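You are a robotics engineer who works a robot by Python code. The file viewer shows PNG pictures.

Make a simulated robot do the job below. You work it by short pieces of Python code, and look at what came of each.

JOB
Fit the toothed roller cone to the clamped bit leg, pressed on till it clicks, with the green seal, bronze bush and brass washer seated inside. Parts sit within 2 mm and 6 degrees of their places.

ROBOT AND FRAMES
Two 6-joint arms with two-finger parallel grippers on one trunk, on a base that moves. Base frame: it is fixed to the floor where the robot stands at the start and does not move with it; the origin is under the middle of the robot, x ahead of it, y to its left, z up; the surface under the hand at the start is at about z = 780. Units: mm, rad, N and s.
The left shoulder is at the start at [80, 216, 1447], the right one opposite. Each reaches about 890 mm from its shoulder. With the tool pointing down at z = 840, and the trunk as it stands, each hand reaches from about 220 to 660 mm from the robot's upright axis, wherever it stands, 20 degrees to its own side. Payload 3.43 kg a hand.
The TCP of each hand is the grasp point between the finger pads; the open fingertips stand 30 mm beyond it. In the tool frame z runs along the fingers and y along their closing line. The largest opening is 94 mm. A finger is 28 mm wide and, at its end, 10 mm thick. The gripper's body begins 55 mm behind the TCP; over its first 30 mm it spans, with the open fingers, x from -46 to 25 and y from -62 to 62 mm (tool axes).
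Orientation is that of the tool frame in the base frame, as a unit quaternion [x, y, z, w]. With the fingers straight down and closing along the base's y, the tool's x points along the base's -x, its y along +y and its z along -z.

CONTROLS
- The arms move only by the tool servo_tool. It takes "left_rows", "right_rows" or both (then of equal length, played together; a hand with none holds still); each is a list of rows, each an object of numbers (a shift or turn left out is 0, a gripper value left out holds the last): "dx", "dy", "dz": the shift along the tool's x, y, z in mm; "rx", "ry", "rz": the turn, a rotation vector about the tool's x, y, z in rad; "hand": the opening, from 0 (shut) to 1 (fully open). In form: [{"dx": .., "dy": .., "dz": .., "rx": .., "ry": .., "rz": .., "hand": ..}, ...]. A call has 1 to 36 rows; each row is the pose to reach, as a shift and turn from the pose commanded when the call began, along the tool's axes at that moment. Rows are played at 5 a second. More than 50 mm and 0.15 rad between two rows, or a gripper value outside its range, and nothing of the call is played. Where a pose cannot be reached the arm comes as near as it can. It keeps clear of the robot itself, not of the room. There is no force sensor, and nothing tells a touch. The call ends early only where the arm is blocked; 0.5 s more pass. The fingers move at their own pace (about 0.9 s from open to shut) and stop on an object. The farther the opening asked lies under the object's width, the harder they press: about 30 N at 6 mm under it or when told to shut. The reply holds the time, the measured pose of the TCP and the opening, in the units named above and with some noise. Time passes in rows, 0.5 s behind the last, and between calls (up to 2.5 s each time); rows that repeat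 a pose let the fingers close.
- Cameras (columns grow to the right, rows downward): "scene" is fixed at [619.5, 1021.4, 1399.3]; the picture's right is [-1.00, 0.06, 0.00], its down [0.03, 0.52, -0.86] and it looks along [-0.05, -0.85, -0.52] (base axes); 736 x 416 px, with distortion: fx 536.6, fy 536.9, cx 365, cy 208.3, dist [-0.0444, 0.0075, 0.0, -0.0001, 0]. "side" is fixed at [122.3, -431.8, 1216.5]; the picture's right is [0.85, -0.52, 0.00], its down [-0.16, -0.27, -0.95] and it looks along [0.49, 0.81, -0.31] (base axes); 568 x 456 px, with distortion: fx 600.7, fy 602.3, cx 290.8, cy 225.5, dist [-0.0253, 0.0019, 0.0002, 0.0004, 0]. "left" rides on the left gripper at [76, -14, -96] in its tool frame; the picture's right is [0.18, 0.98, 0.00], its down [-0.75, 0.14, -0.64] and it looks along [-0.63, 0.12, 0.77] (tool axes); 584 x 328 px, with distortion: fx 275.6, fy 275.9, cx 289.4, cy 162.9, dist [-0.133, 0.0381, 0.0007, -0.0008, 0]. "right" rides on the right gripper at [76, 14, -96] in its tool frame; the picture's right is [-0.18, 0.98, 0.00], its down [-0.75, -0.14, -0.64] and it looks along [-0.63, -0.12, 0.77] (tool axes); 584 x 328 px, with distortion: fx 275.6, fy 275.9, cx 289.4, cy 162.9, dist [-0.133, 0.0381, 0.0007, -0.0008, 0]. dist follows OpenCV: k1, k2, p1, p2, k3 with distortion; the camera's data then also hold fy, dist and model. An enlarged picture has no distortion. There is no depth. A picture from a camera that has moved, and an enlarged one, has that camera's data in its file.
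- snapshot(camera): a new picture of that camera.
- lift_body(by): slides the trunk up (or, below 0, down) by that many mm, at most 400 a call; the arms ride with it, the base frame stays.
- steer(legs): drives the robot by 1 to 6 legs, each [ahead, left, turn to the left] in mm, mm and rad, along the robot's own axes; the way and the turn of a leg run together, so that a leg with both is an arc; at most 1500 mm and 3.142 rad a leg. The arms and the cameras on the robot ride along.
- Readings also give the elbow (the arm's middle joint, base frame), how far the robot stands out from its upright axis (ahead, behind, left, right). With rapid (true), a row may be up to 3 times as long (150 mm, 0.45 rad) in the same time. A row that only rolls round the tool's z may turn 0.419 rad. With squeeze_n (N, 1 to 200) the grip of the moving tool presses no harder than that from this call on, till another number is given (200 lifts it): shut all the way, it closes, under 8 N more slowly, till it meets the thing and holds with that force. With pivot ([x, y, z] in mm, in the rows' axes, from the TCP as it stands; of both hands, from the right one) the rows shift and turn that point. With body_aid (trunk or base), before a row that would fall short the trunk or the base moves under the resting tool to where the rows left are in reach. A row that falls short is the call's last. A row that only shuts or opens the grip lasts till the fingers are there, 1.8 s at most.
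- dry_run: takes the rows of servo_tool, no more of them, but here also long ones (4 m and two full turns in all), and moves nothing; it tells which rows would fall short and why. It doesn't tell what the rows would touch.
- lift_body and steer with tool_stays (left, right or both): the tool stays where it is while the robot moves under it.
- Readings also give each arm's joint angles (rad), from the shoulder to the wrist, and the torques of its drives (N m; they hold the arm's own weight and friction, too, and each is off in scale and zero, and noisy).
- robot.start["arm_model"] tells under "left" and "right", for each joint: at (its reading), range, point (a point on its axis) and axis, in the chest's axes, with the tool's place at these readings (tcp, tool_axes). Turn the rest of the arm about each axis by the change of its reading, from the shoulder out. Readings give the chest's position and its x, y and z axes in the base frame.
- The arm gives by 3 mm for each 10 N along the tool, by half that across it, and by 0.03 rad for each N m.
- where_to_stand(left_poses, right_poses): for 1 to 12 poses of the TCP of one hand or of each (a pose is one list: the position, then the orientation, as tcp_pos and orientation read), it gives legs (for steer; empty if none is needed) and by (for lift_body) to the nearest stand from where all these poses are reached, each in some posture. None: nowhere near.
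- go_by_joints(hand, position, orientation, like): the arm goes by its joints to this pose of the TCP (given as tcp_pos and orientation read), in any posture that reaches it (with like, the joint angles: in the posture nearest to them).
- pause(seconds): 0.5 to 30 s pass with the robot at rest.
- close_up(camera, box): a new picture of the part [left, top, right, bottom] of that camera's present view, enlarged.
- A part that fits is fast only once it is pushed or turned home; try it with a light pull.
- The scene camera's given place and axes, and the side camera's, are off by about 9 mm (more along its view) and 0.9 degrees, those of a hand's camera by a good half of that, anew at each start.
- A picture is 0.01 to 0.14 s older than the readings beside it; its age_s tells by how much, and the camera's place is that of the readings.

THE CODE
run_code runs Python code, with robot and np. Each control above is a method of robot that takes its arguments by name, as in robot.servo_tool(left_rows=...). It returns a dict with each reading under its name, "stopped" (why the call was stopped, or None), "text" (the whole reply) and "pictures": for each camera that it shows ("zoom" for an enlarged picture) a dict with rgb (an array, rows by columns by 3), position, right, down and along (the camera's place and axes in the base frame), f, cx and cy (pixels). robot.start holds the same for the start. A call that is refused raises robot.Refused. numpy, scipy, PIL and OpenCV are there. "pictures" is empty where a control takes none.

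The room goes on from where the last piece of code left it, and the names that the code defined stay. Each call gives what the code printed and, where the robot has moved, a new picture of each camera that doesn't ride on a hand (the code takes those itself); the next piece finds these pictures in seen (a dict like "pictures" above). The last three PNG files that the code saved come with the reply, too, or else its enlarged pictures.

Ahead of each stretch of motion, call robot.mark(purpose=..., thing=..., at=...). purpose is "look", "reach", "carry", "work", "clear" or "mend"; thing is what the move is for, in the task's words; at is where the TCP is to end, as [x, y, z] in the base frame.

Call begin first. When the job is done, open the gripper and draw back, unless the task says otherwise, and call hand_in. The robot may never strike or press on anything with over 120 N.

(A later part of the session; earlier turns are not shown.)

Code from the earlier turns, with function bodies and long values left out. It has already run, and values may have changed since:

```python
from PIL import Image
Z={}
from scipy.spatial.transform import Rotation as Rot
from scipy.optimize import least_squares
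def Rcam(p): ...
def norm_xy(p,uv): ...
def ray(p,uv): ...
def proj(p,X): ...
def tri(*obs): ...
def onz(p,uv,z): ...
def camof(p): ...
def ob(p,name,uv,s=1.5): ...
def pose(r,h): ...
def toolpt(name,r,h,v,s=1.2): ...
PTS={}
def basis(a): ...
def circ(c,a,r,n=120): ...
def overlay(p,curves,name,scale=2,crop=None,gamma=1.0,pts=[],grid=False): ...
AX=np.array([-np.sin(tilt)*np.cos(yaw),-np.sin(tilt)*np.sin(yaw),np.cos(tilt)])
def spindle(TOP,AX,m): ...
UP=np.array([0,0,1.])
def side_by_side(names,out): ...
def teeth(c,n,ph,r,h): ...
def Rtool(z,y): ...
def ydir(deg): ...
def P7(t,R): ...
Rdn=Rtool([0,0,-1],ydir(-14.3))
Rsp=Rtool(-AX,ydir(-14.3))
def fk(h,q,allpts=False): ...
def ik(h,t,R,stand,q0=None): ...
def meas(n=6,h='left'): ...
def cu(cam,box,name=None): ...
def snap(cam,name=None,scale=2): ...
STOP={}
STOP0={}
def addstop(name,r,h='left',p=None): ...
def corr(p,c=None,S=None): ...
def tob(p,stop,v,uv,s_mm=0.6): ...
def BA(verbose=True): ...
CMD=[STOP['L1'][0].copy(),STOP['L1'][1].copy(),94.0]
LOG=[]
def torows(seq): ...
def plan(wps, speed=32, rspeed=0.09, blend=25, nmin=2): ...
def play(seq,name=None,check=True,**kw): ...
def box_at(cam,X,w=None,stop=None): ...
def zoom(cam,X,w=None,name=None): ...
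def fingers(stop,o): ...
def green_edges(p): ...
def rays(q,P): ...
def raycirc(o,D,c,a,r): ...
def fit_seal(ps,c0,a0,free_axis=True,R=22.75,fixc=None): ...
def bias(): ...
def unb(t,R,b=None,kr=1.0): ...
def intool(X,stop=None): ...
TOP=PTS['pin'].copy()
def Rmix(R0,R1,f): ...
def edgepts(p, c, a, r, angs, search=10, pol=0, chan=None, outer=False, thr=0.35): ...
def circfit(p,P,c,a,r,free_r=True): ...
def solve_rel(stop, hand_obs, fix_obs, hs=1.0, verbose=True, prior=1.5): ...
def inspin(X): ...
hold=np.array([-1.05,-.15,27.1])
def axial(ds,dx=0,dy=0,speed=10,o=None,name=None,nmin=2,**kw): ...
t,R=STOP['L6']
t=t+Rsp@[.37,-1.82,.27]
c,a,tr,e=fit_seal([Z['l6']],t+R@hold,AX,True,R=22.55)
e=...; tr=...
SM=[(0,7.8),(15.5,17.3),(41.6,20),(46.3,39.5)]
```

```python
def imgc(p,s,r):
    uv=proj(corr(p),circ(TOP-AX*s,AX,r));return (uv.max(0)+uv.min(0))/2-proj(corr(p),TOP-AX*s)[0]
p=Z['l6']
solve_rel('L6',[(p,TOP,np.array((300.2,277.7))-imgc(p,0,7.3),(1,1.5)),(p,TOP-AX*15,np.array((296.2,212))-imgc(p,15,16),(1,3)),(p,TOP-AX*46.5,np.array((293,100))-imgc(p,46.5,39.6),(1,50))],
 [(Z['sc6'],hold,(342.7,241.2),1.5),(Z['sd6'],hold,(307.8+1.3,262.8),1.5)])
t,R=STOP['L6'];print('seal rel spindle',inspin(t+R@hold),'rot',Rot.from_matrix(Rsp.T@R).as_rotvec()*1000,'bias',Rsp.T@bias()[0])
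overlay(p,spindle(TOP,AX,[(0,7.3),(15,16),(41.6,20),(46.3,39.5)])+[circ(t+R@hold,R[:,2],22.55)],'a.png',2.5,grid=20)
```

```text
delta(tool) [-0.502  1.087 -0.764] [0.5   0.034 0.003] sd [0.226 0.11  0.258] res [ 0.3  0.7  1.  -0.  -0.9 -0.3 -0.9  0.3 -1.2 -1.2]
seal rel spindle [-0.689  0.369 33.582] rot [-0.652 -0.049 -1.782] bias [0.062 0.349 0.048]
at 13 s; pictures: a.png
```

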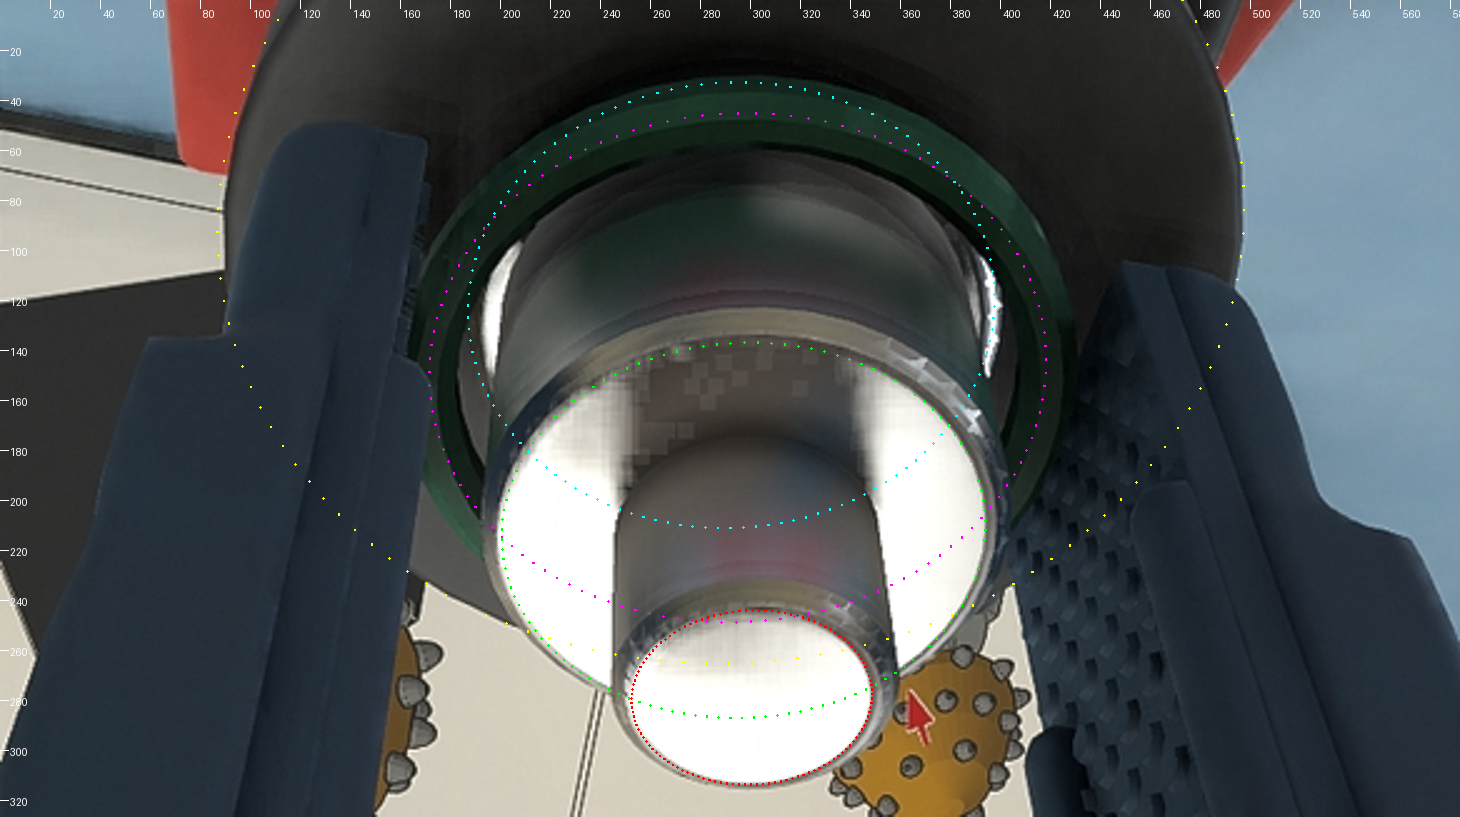

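```python
robot.mark(purpose='work',thing='green seal',at=(TOP-AX*43.3-Rsp@hold).tolist())
seq=plan([(CMD[0]+Rsp@[.6,-.25,3],CMD[1],None),(CMD[0]+Rsp@[.6,-.25,12.5],CMD[1],None)],speed=3.5,blend=1)
r=play(seq,'L7')
Z['l7']=zoom('left',TOP-AX*35,190);Z['sc7']=zoom('scene',TOP-AX*20);Z['sd7']=zoom('side',TOP-AX*20)
t,R=STOP['L7'];print('by reading',inspin(t+R@hold))
cseat=TOP-AX*43.7
for k in ['sc7','sd7']:
    c2,a2,tr,e=fit_seal([Z[k]],cseat,AX,False,R=22.55);print(k,proj(corr(Z[k]),c2),proj(corr(Z[k]),cseat))
overlay(Z['l7'],[circ(t+R@hold,R[:,2],22.55)]+spindle(TOP,AX,SM),'a.png',2.5,grid=20,gamma=.7)
for k,n,cr in [('sc7','b.png',(160,120,520,416)),('sd7','c.png',(180,130,480,410))]:
    overlay(Z[k],[circ(cseat,AX,22.55)]+spindle(TOP,AX,SM[-1:]),n,3,cr,grid=20,gamma=.7)
```

```text
L7 clock 14.2 stopped None tcp [650.58 408.05 920.07] err(tool) [-0.21  1.6  -3.87] rot mrad [ 0.6  0.7 -2.6] open 49.4 tq [-1.1, 7.62, -0.23, 6.17, 0.51, 0.34, 0.03] chest [53.6, 112.3, 1446.3]
by reading [-0.344  1.336 42.169]
sc7 [[331.28  264.292]] [[326.234 267.801]]
sd7 [[317.621 285.727]] [[321.903 289.686]]
at 14 s; pictures: scene, side, a.png, b.png, c.png
```

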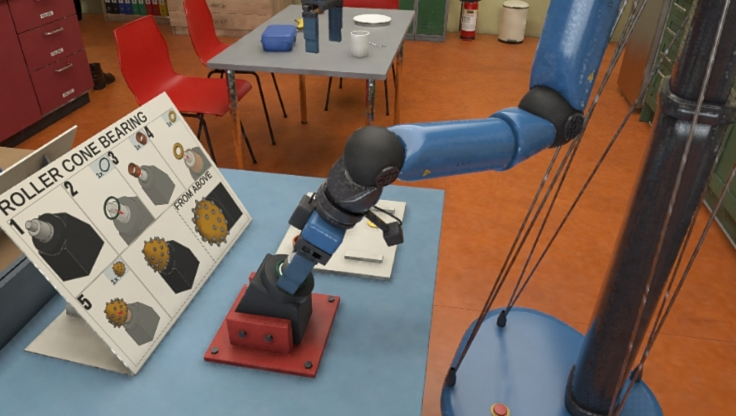

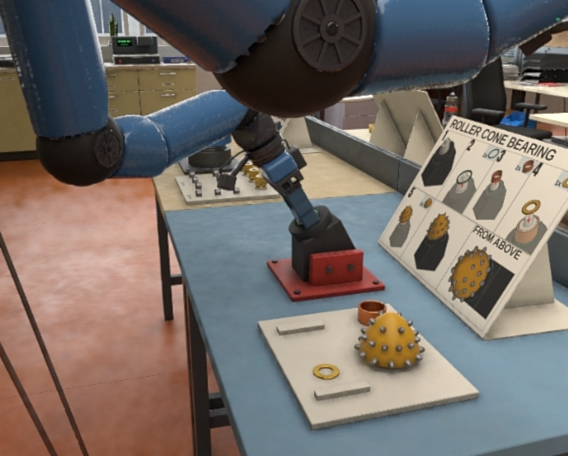

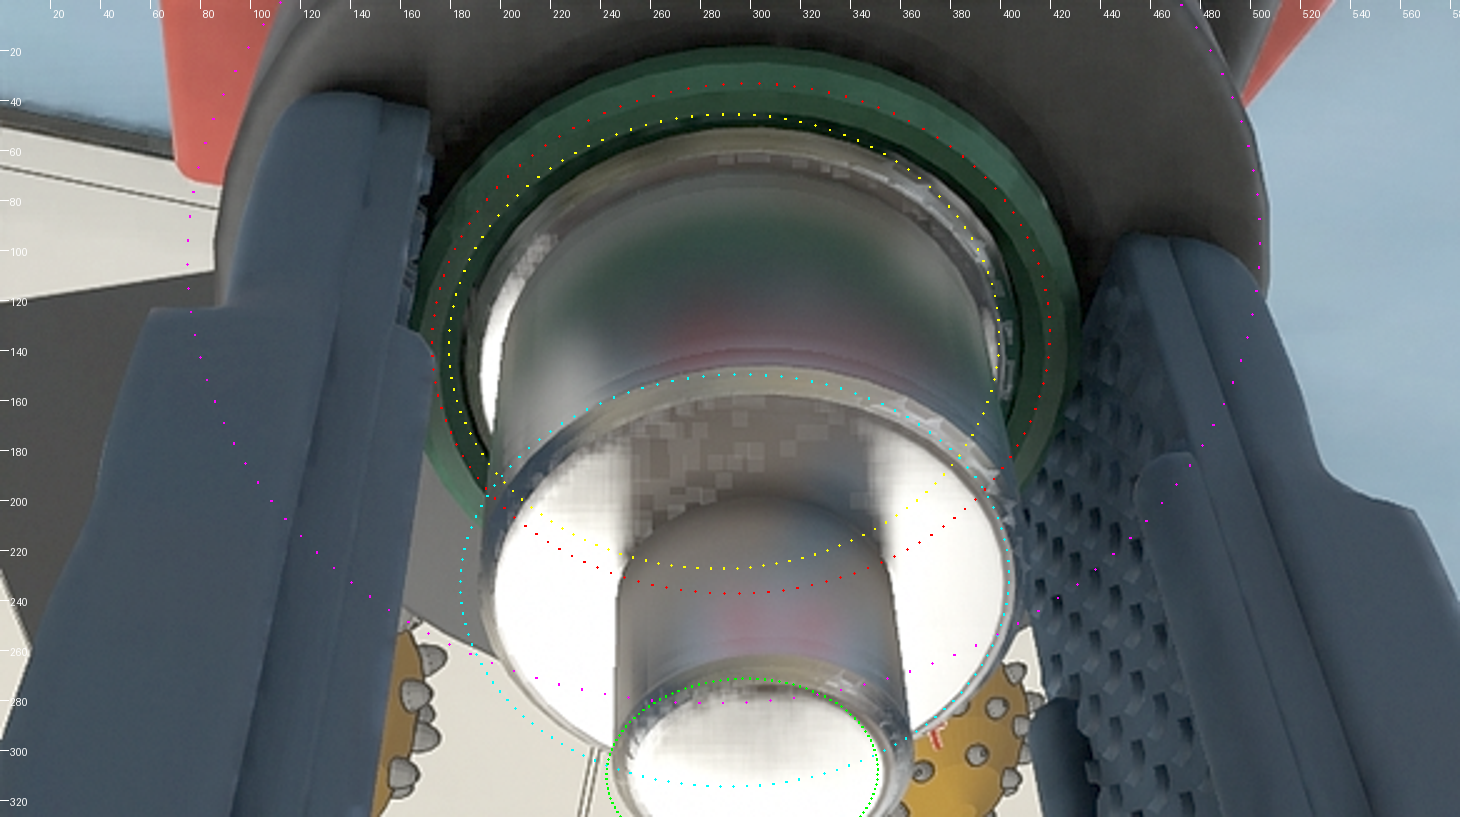

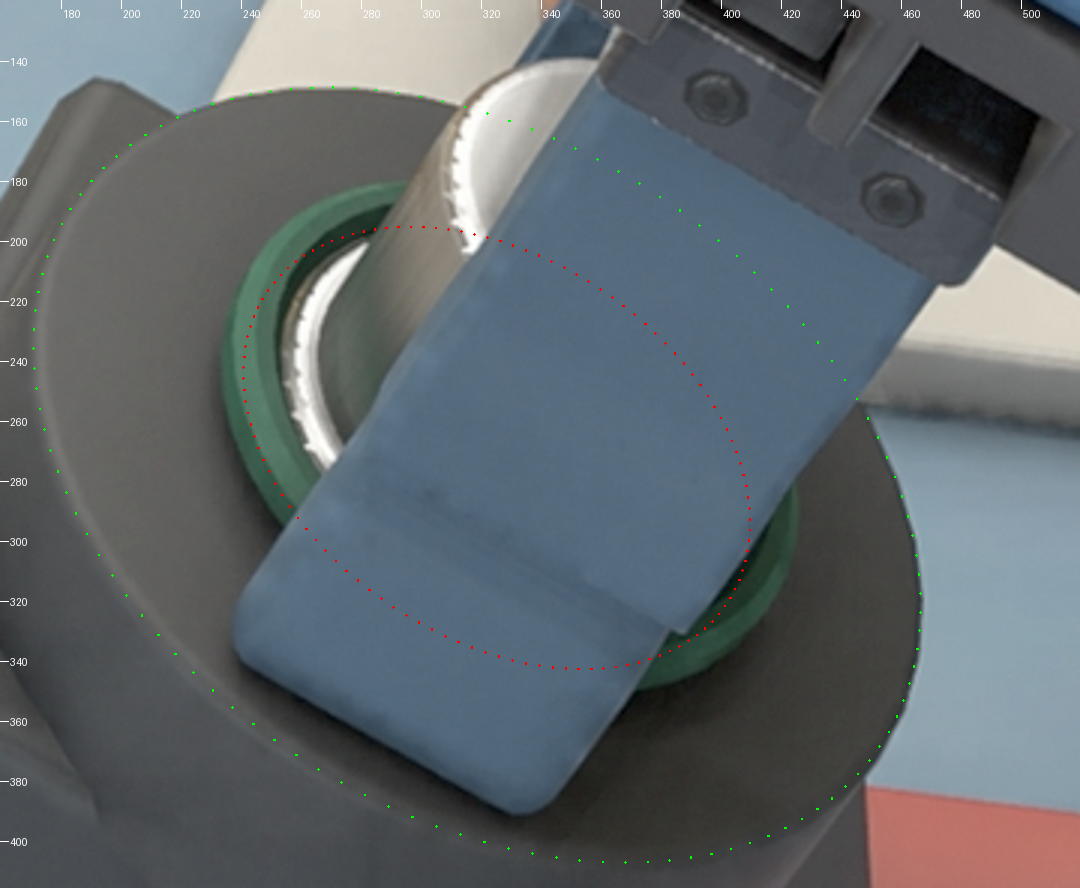

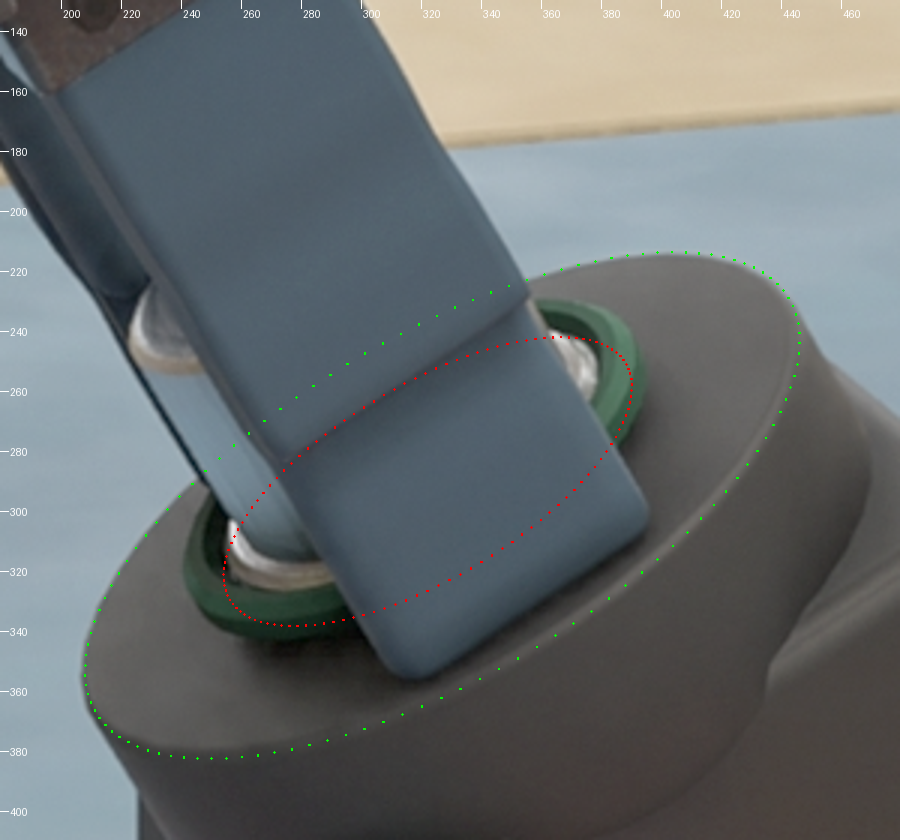

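```python
r=axial(4.5,speed=3,name='L8')
Z['l8']=zoom('left',TOP-AX*35,190);Z['sc8']=zoom('scene',TOP-AX*20);Z['sd8']=zoom('side',TOP-AX*20)
t,R=STOP['L8'];print('by reading',inspin(t+R@hold))
for k in ['sc8','sd8']:
    c2,a2,tr,e=fit_seal([Z[k]],cseat,AX,False,R=22.55);print(k,proj(corr(Z[k]),c2),proj(corr(Z[k]),cseat))
overlay(Z['l8'],[circ(t+R@hold,R[:,2],22.55)]+spindle(TOP,AX,SM),'a.png',2.5,grid=20,gamma=.7)
for k,n,cr in [('sc8','b.png',(160,120,520,416)),('sd8','c.png',(180,130,480,410))]:
    overlay(Z[k],[circ(cseat,AX,22.55)]+spindle(TOP,AX,SM[-1:]),n,3,cr,grid=20,gamma=.7)
```

```text
L8 clock 15.1 stopped None tcp [650.58 408.05 920.03] err(tool) [-0.19  1.6  -8.33] rot mrad [ 0.6  0.5 -2.6] open 49.4 tq [-1.2, 7.6, -0.24, 3.89, 0.33, 0.6, -0.02] chest [50.8, 109.8, 1447.7]
by reading [-0.329  1.331 42.208]
sc8 [[331.318 264.315]] [[326.234 267.801]]
sd8 [[317.602 285.692]] [[321.903 289.686]]
at 15 s; pictures: scene, side, a.png, b.png, c.png
```

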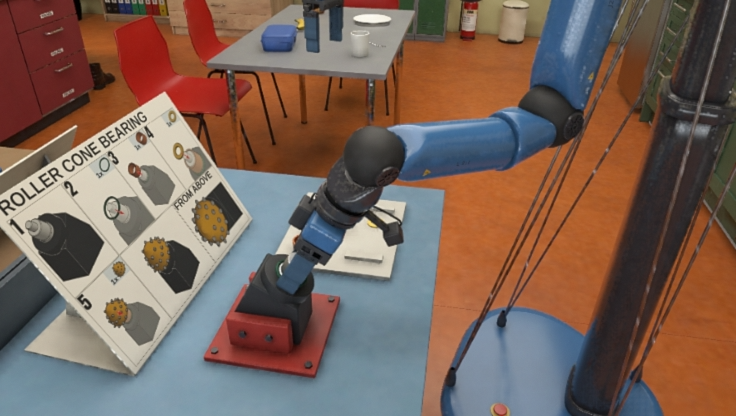

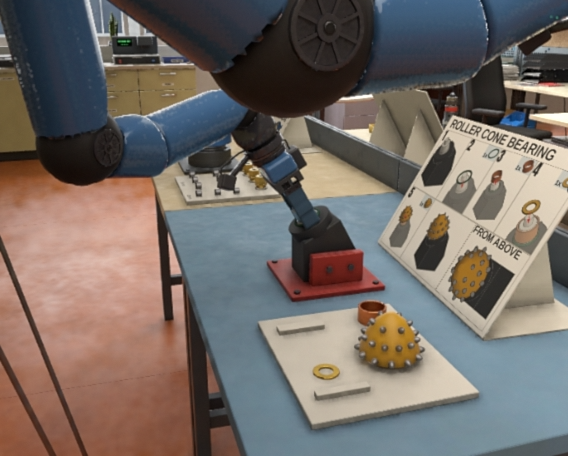

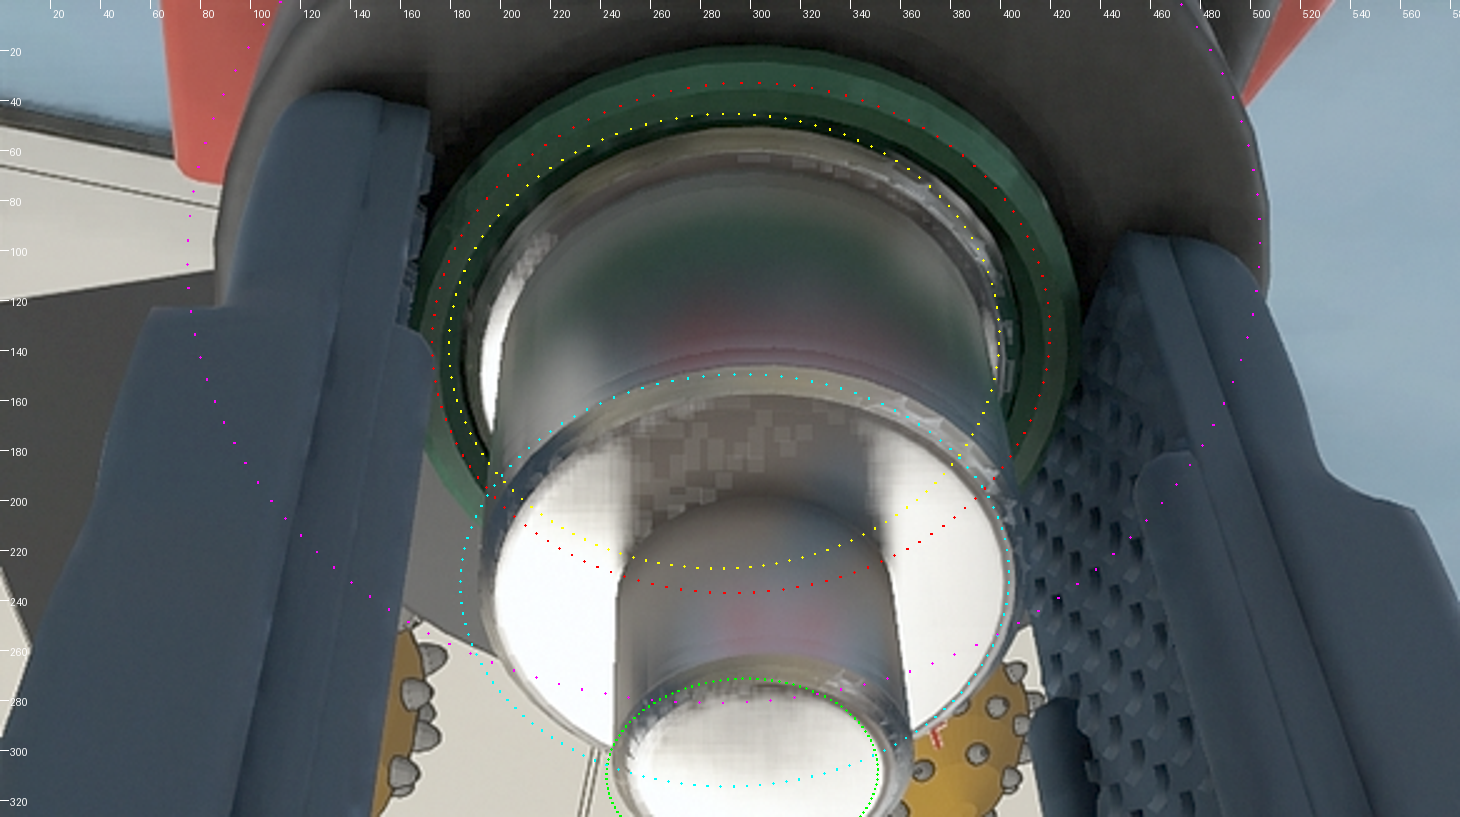

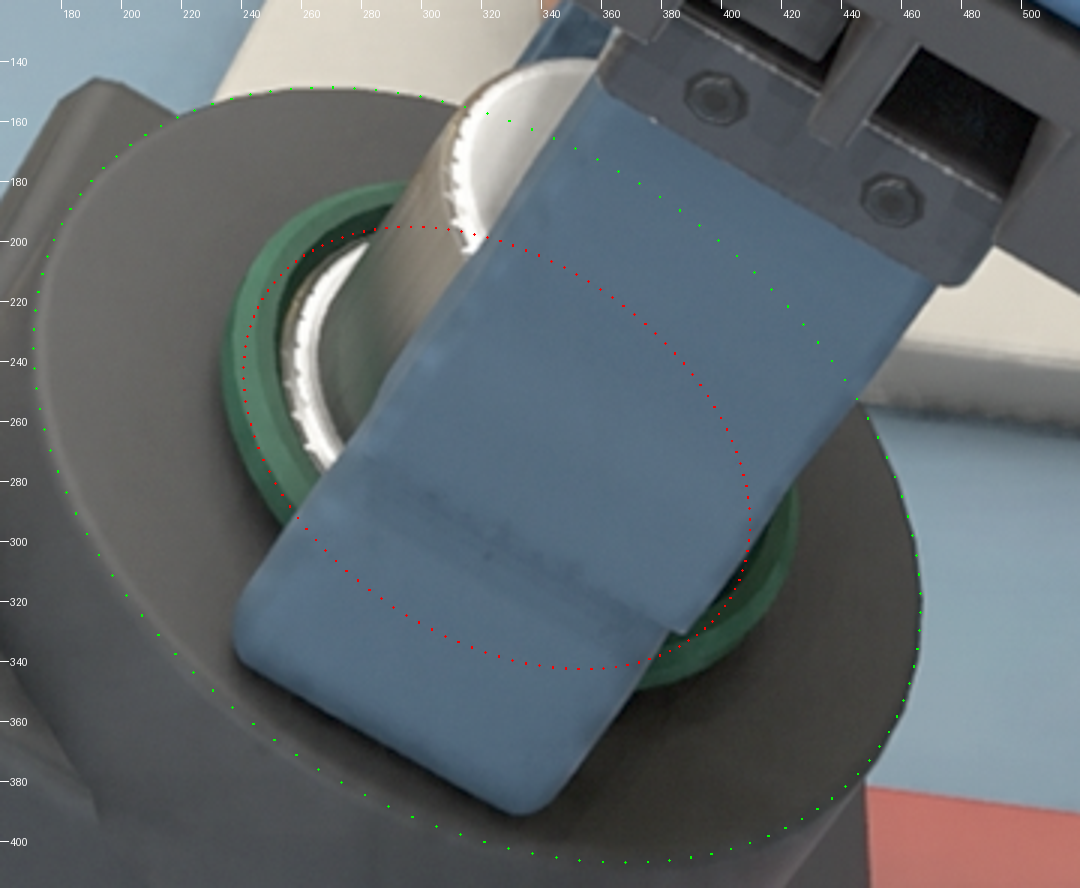

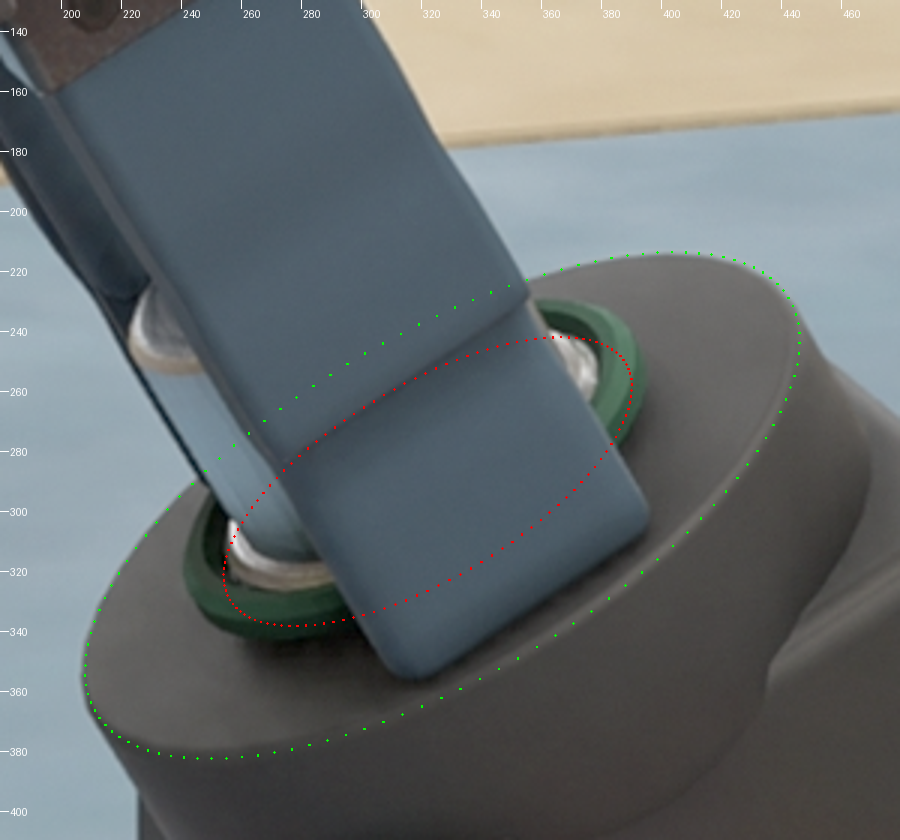

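```python
robot.mark(purpose='clear',thing='green seal',at=(STOP['L8'][0]+AX*8).tolist())
c0=CMD[0].copy();Rr=CMD[1].copy()
seq=[(c0+AX*4.5,Rr,None),(c0+AX*8.3,Rr,None),(c0+AX*8.6,Rr,58),(c0+AX*8.6,Rr,60),(c0+AX*10,Rr,60),(c0+AX*15,Rr,60)]
r=play(seq,'L9')
Z['l9']=zoom('left',TOP-AX*35,190);Z['sc9']=zoom('scene',TOP-AX*20);Z['sd9']=zoom('side',TOP-AX*20)
for k in ['sc9','sd9']:
    c2,a2,tr,e=fit_seal([Z[k]],cseat,AX,False,R=22.55);print(k,proj(corr(Z[k]),c2),proj(corr(Z[k]),cseat))
c2,a2,tr,e=fit_seal([Z['sc9'],Z['sd9']],cseat,AX,True,R=22.55);print(inspin(c2),Rsp.T@a2,tr,e)
overlay(Z['l9'],[],'a.png',2.5,grid=20,gamma=.7)
for k,n,cr in [('sc9','b.png',(160,120,520,416)),('sd9','c.png',(180,130,480,410))]:
    overlay(Z[k],[circ(cseat,AX,22.55)]+spindle(TOP,AX,SM[-1:]),n,3,cr,grid=20,gamma=.7)
```

```text
L9 clock 16.7 stopped None tcp [648.35 408.38 925.46] err(tool) [-0.97  1.37  0.84] rot mrad [-0.7  0.1 -1.9] open 59.6 tq [0.49, 9.36, -0.16, 8.08, 0.44, 0.39, 0.02] chest [54.4, 111.9, 1446.7]
sc9 [[330.468 266.862]] [[326.234 267.801]]
sd9 [[319.552 289.42 ]] [[321.903 289.686]]
[ 0.528 -0.021 43.373] [ 0.001  0.031 -1.   ] [2.663 2.532] 0.3257279200129577
at 17 s; pictures: scene, side, a.png, b.png, c.png
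```

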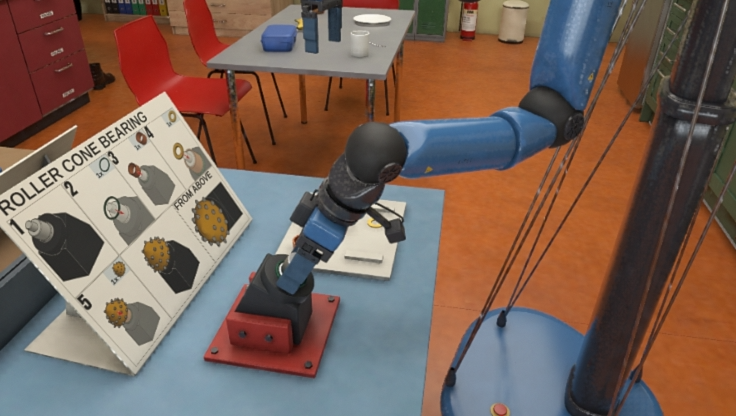

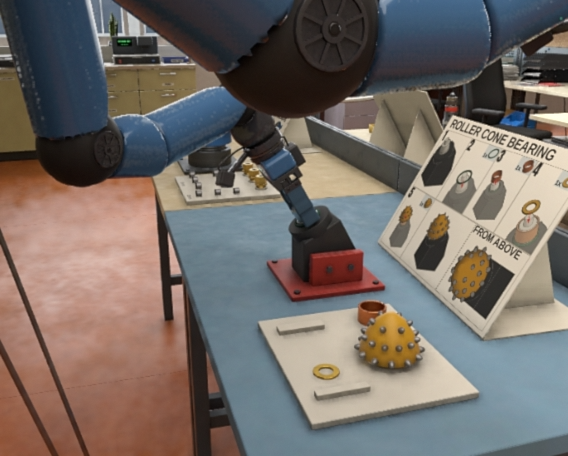

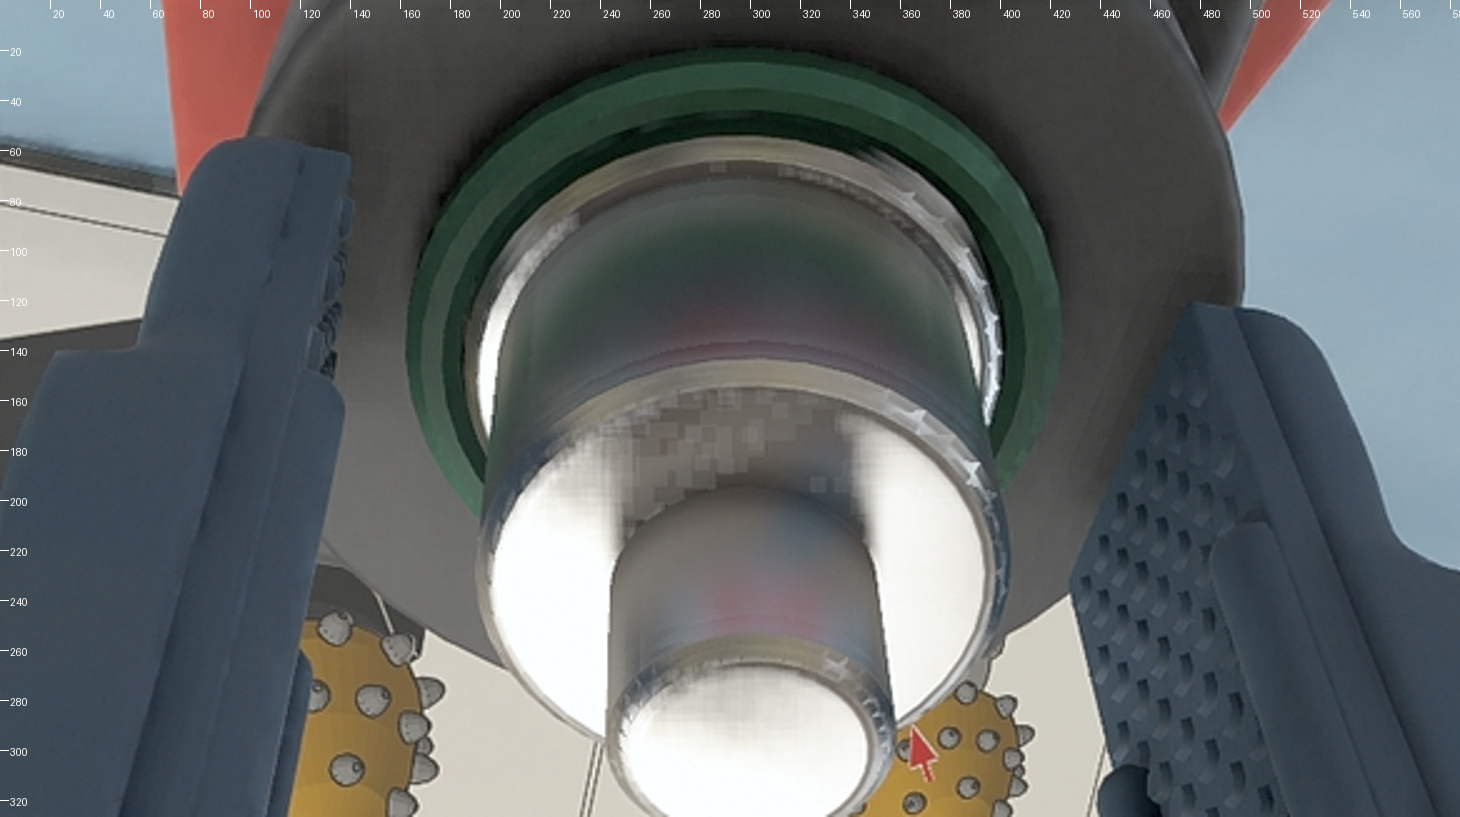

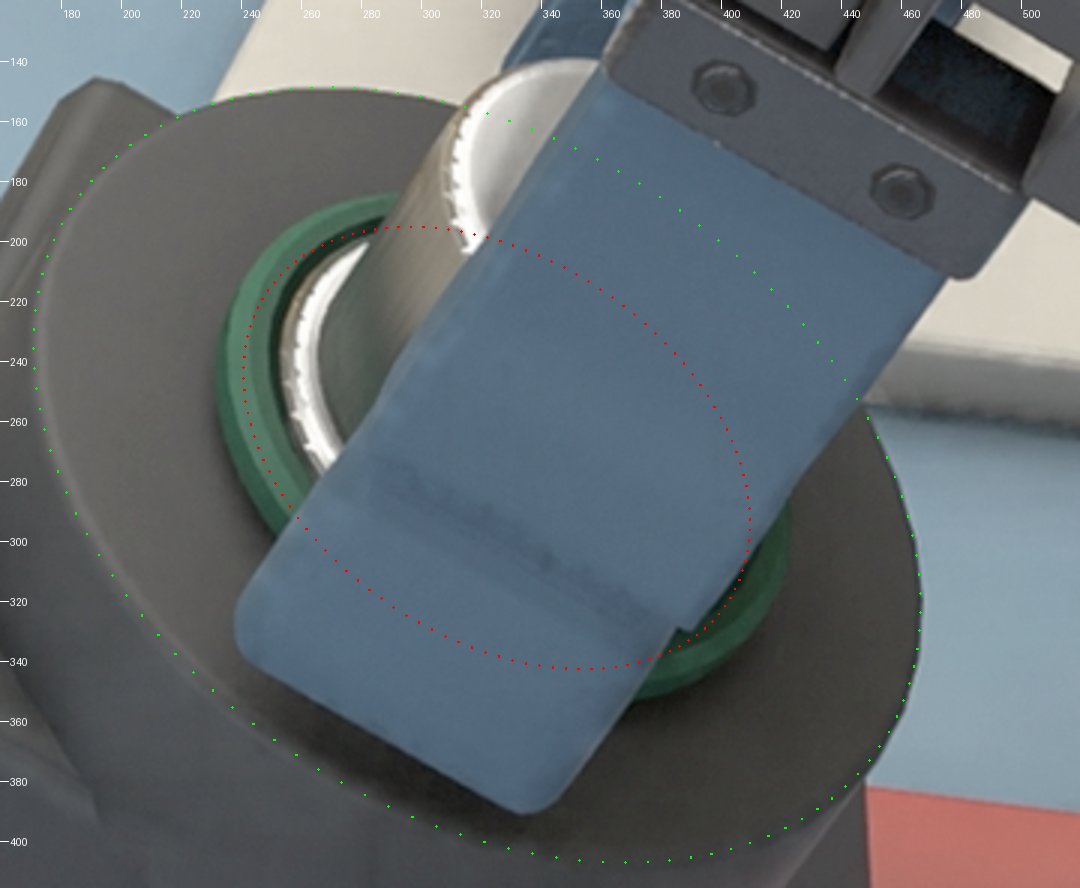

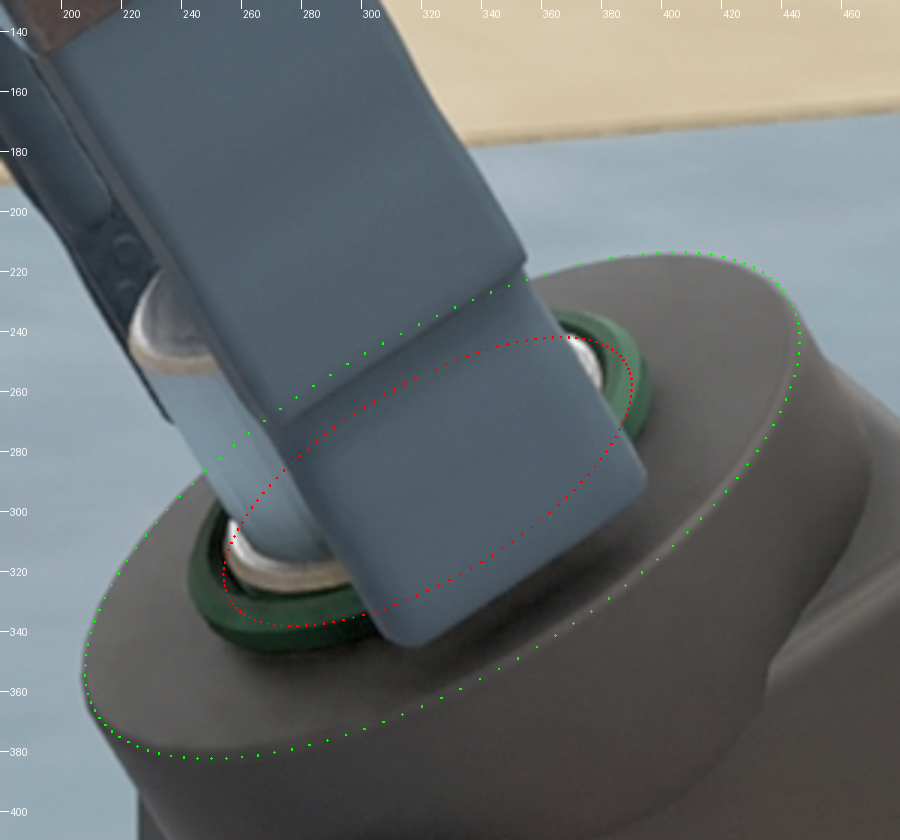

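```python
bp=PTS['bush'].copy()
goal=np.array([bp[0],bp[1],824.7])
robot.mark(purpose='reach',thing='bronze bush',at=goal.tolist())
tg,Rg=unb(goal,Rdn,b=(np.array([0.3,0.3,-1.6]),Rdn@np.array([0.002,0.004,-0.002])))
up=CMD[0]+AX*72
seq=plan([(up,CMD[1],60),([630,300,975],Rmix(Rsp,Rdn,.6),60),(tg+[0,0,75],Rg,60),(tg,Rg,60)],speed=28,blend=25)
print(len(seq));print(np.array([inspin(q[0]+q[1]@[0,0,30]) for q in seq[:9]]).round(1))
r=play(seq,'L10')
print('bush in tool',intool(bp))
Z['l10']=zoom('left',bp-[0,0,5],200);Z['sc10']=zoom('scene',bp);Z['sd10']=zoom('side',bp)
for k,n in [('l10','a.png'),('sc10','b.png'),('sd10','c.png')]:
    overlay(Z[k],[circ(bp,UP,21.3),circ(bp,UP,18.6),circ(bp-[0,0,24],UP,21.5)]+fingers('L10',r['left_opening']),n,2,grid=20,gamma=.8)
```

```text
19
[[   0.9   -0.1   35.1]
 [   0.9   -0.1   25.2]
 [   0.9   -0.1    8.8]
 [   0.8   -0.4  -13.8]
 [  -1.3  -10.   -27.5]
 [  -6.3  -32.4  -23.4]
 [ -11.9  -57.5  -15.7]
 [ -17.5  -82.5   -8.2]
 [ -21.9 -106.4    1.6]]
L10 clock 20.8 stopped None tcp [654.06 202.91 825.21] err(tool) [-0.72  1.42  1.1 ] rot mrad [-0.9 -2.2 -4.4] open 59.6 tq [0.28, 12.52, -0.18, 8.06, 0.01, -0.06, 0.04] chest [54.5, 112.0, 1446.7]
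bush in tool [ 0.591 -1.092 12.522]
at 21 s; pictures: scene, side, a.png, b.png, c.png
```

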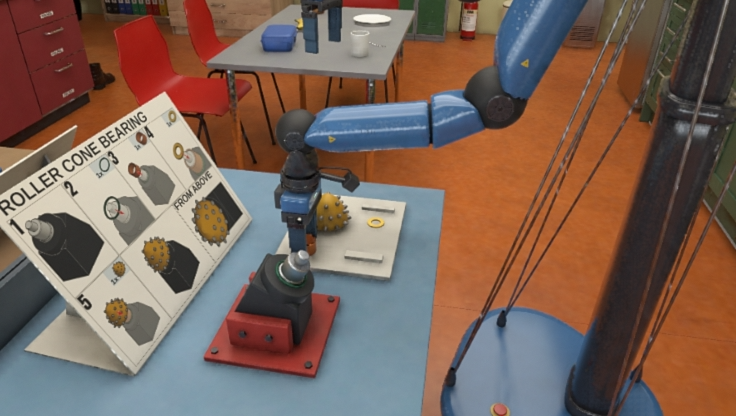

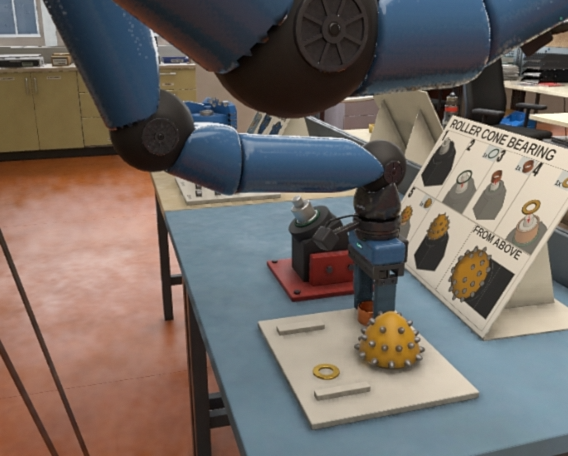

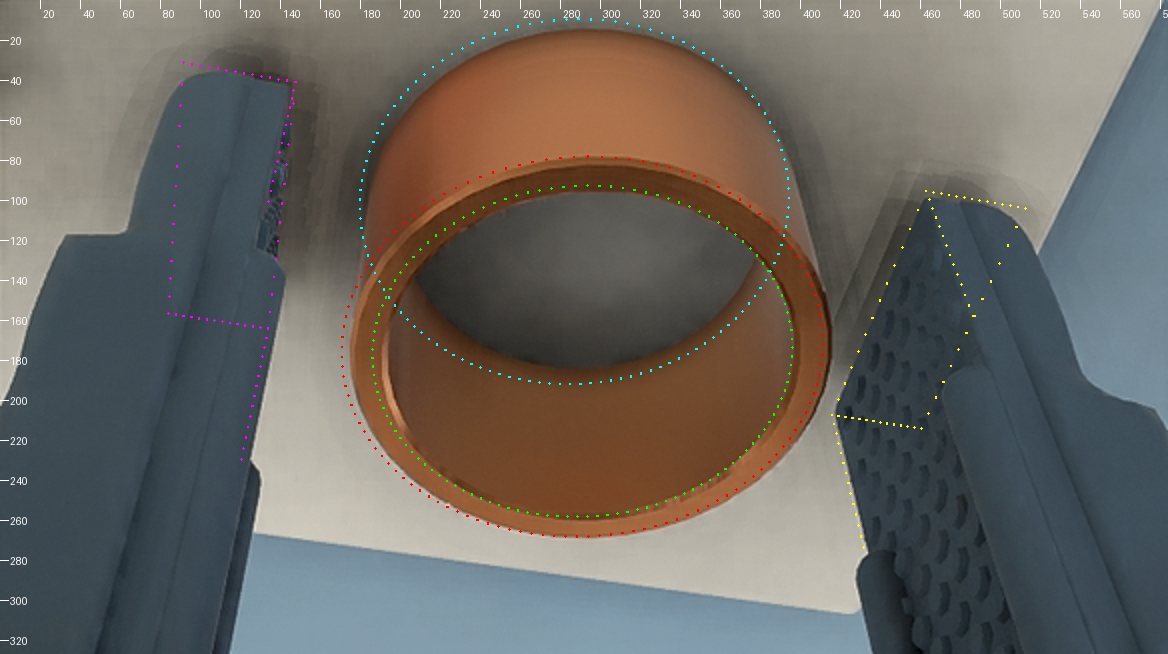

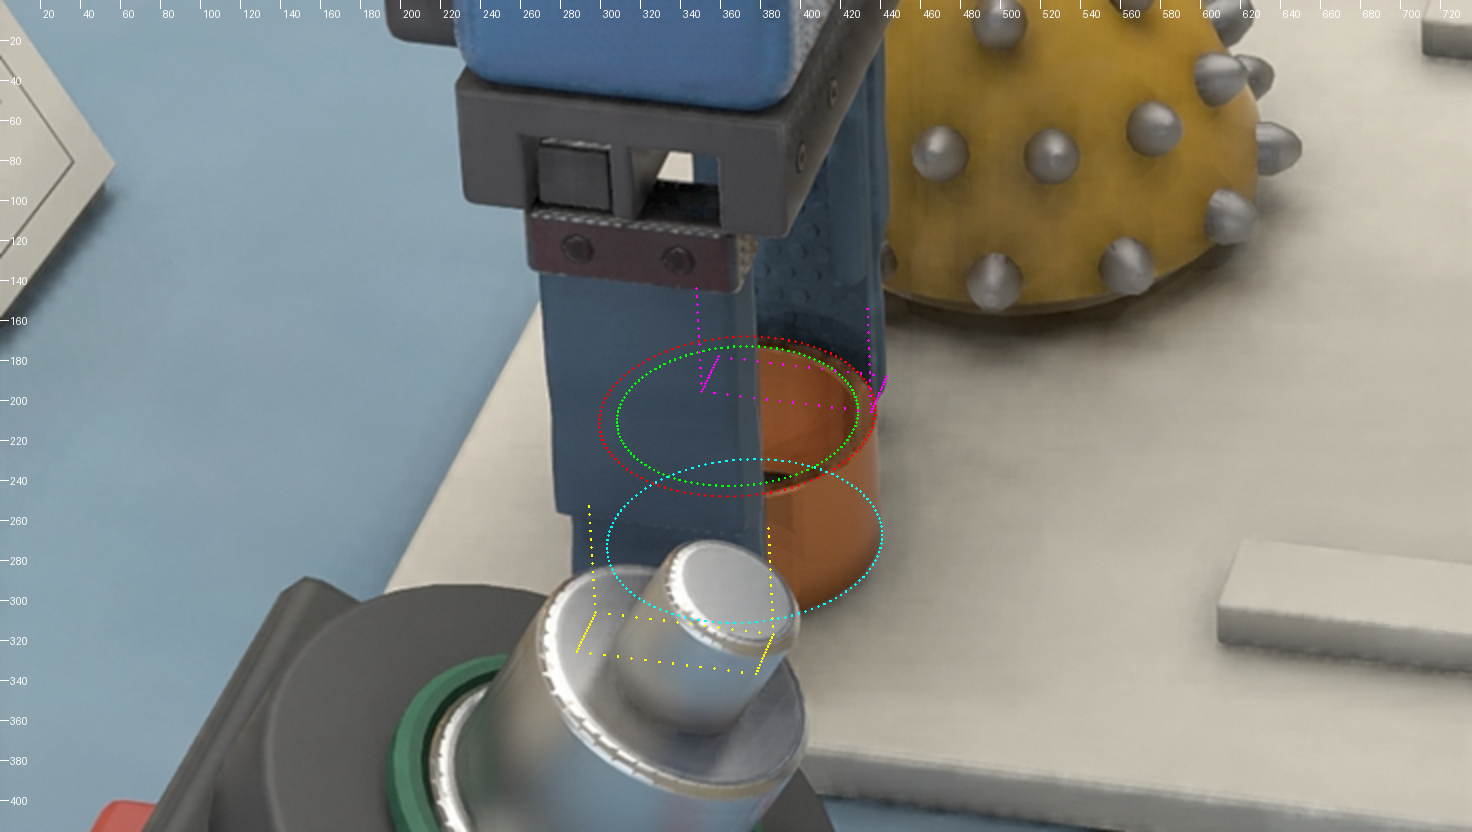

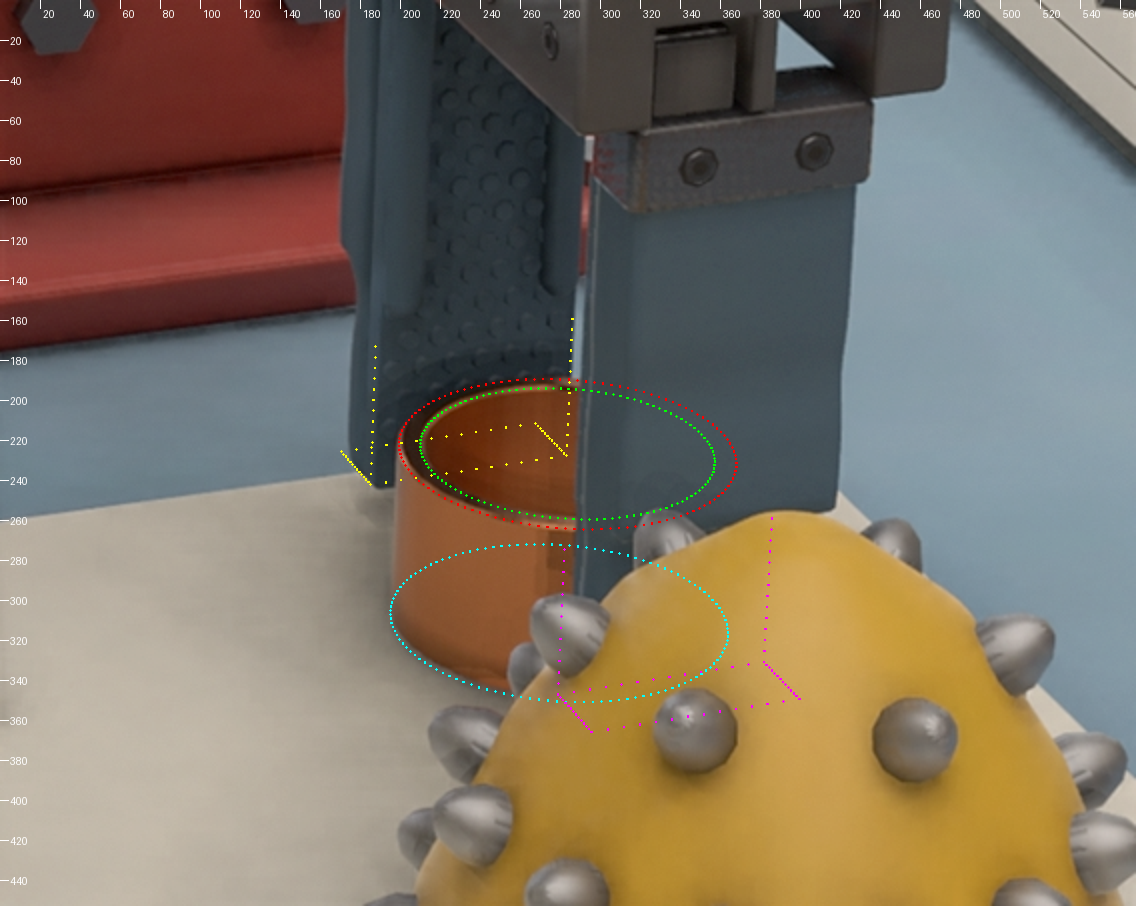

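```python
r=play([(CMD[0].copy(),CMD[1].copy(),34),(CMD[0].copy(),CMD[1].copy(),34)],'L11',check=False)
Z['l11']=zoom('left',bp-[0,0,8],190)
Z['sc_s']=zoom('scene',TOP-AX*25);Z['sd_s']=zoom('side',TOP-AX*25)
c2,a2,tr,e=fit_seal([Z['sc_s'],Z['sd_s']],cseat,AX,True,R=22.55);print('seal',inspin(c2),Rsp.T@a2,tr,e)
overlay(Z['sc_s'],[],'/tmp/1.png',2.2,(160,100,520,416),gamma=.7);overlay(Z['sd_s'],[],'/tmp/2.png',2.2,(160,100,480,416),gamma=.7);side_by_side(['/tmp/1.png','/tmp/2.png'],'b.png')
overlay(Z['l11'],[],'a.png',3.5,(130,0,460,327),grid=10)
Image.open('b.png').save('b.png');Image.open('a.png').save('a.png')
```

```text
L11 clock 22.0 stopped None tcp [654.31 203.2  824.16] err(tool) [-0.89  1.76  2.15] rot mrad [-0.8 -2.3 -3.1] open 43.0 tq [0.41, 12.61, -0.2, 7.76, 0.01, -0.02, 0.03] chest [54.5, 111.9, 1446.7]
seal [ 0.538 -0.157 43.237] [-0.007  0.014 -1.   ] [2.792 2.579] 0.15169020271410583
at 22 s; pictures: scene, side, 2.png, b.png, a.png
```

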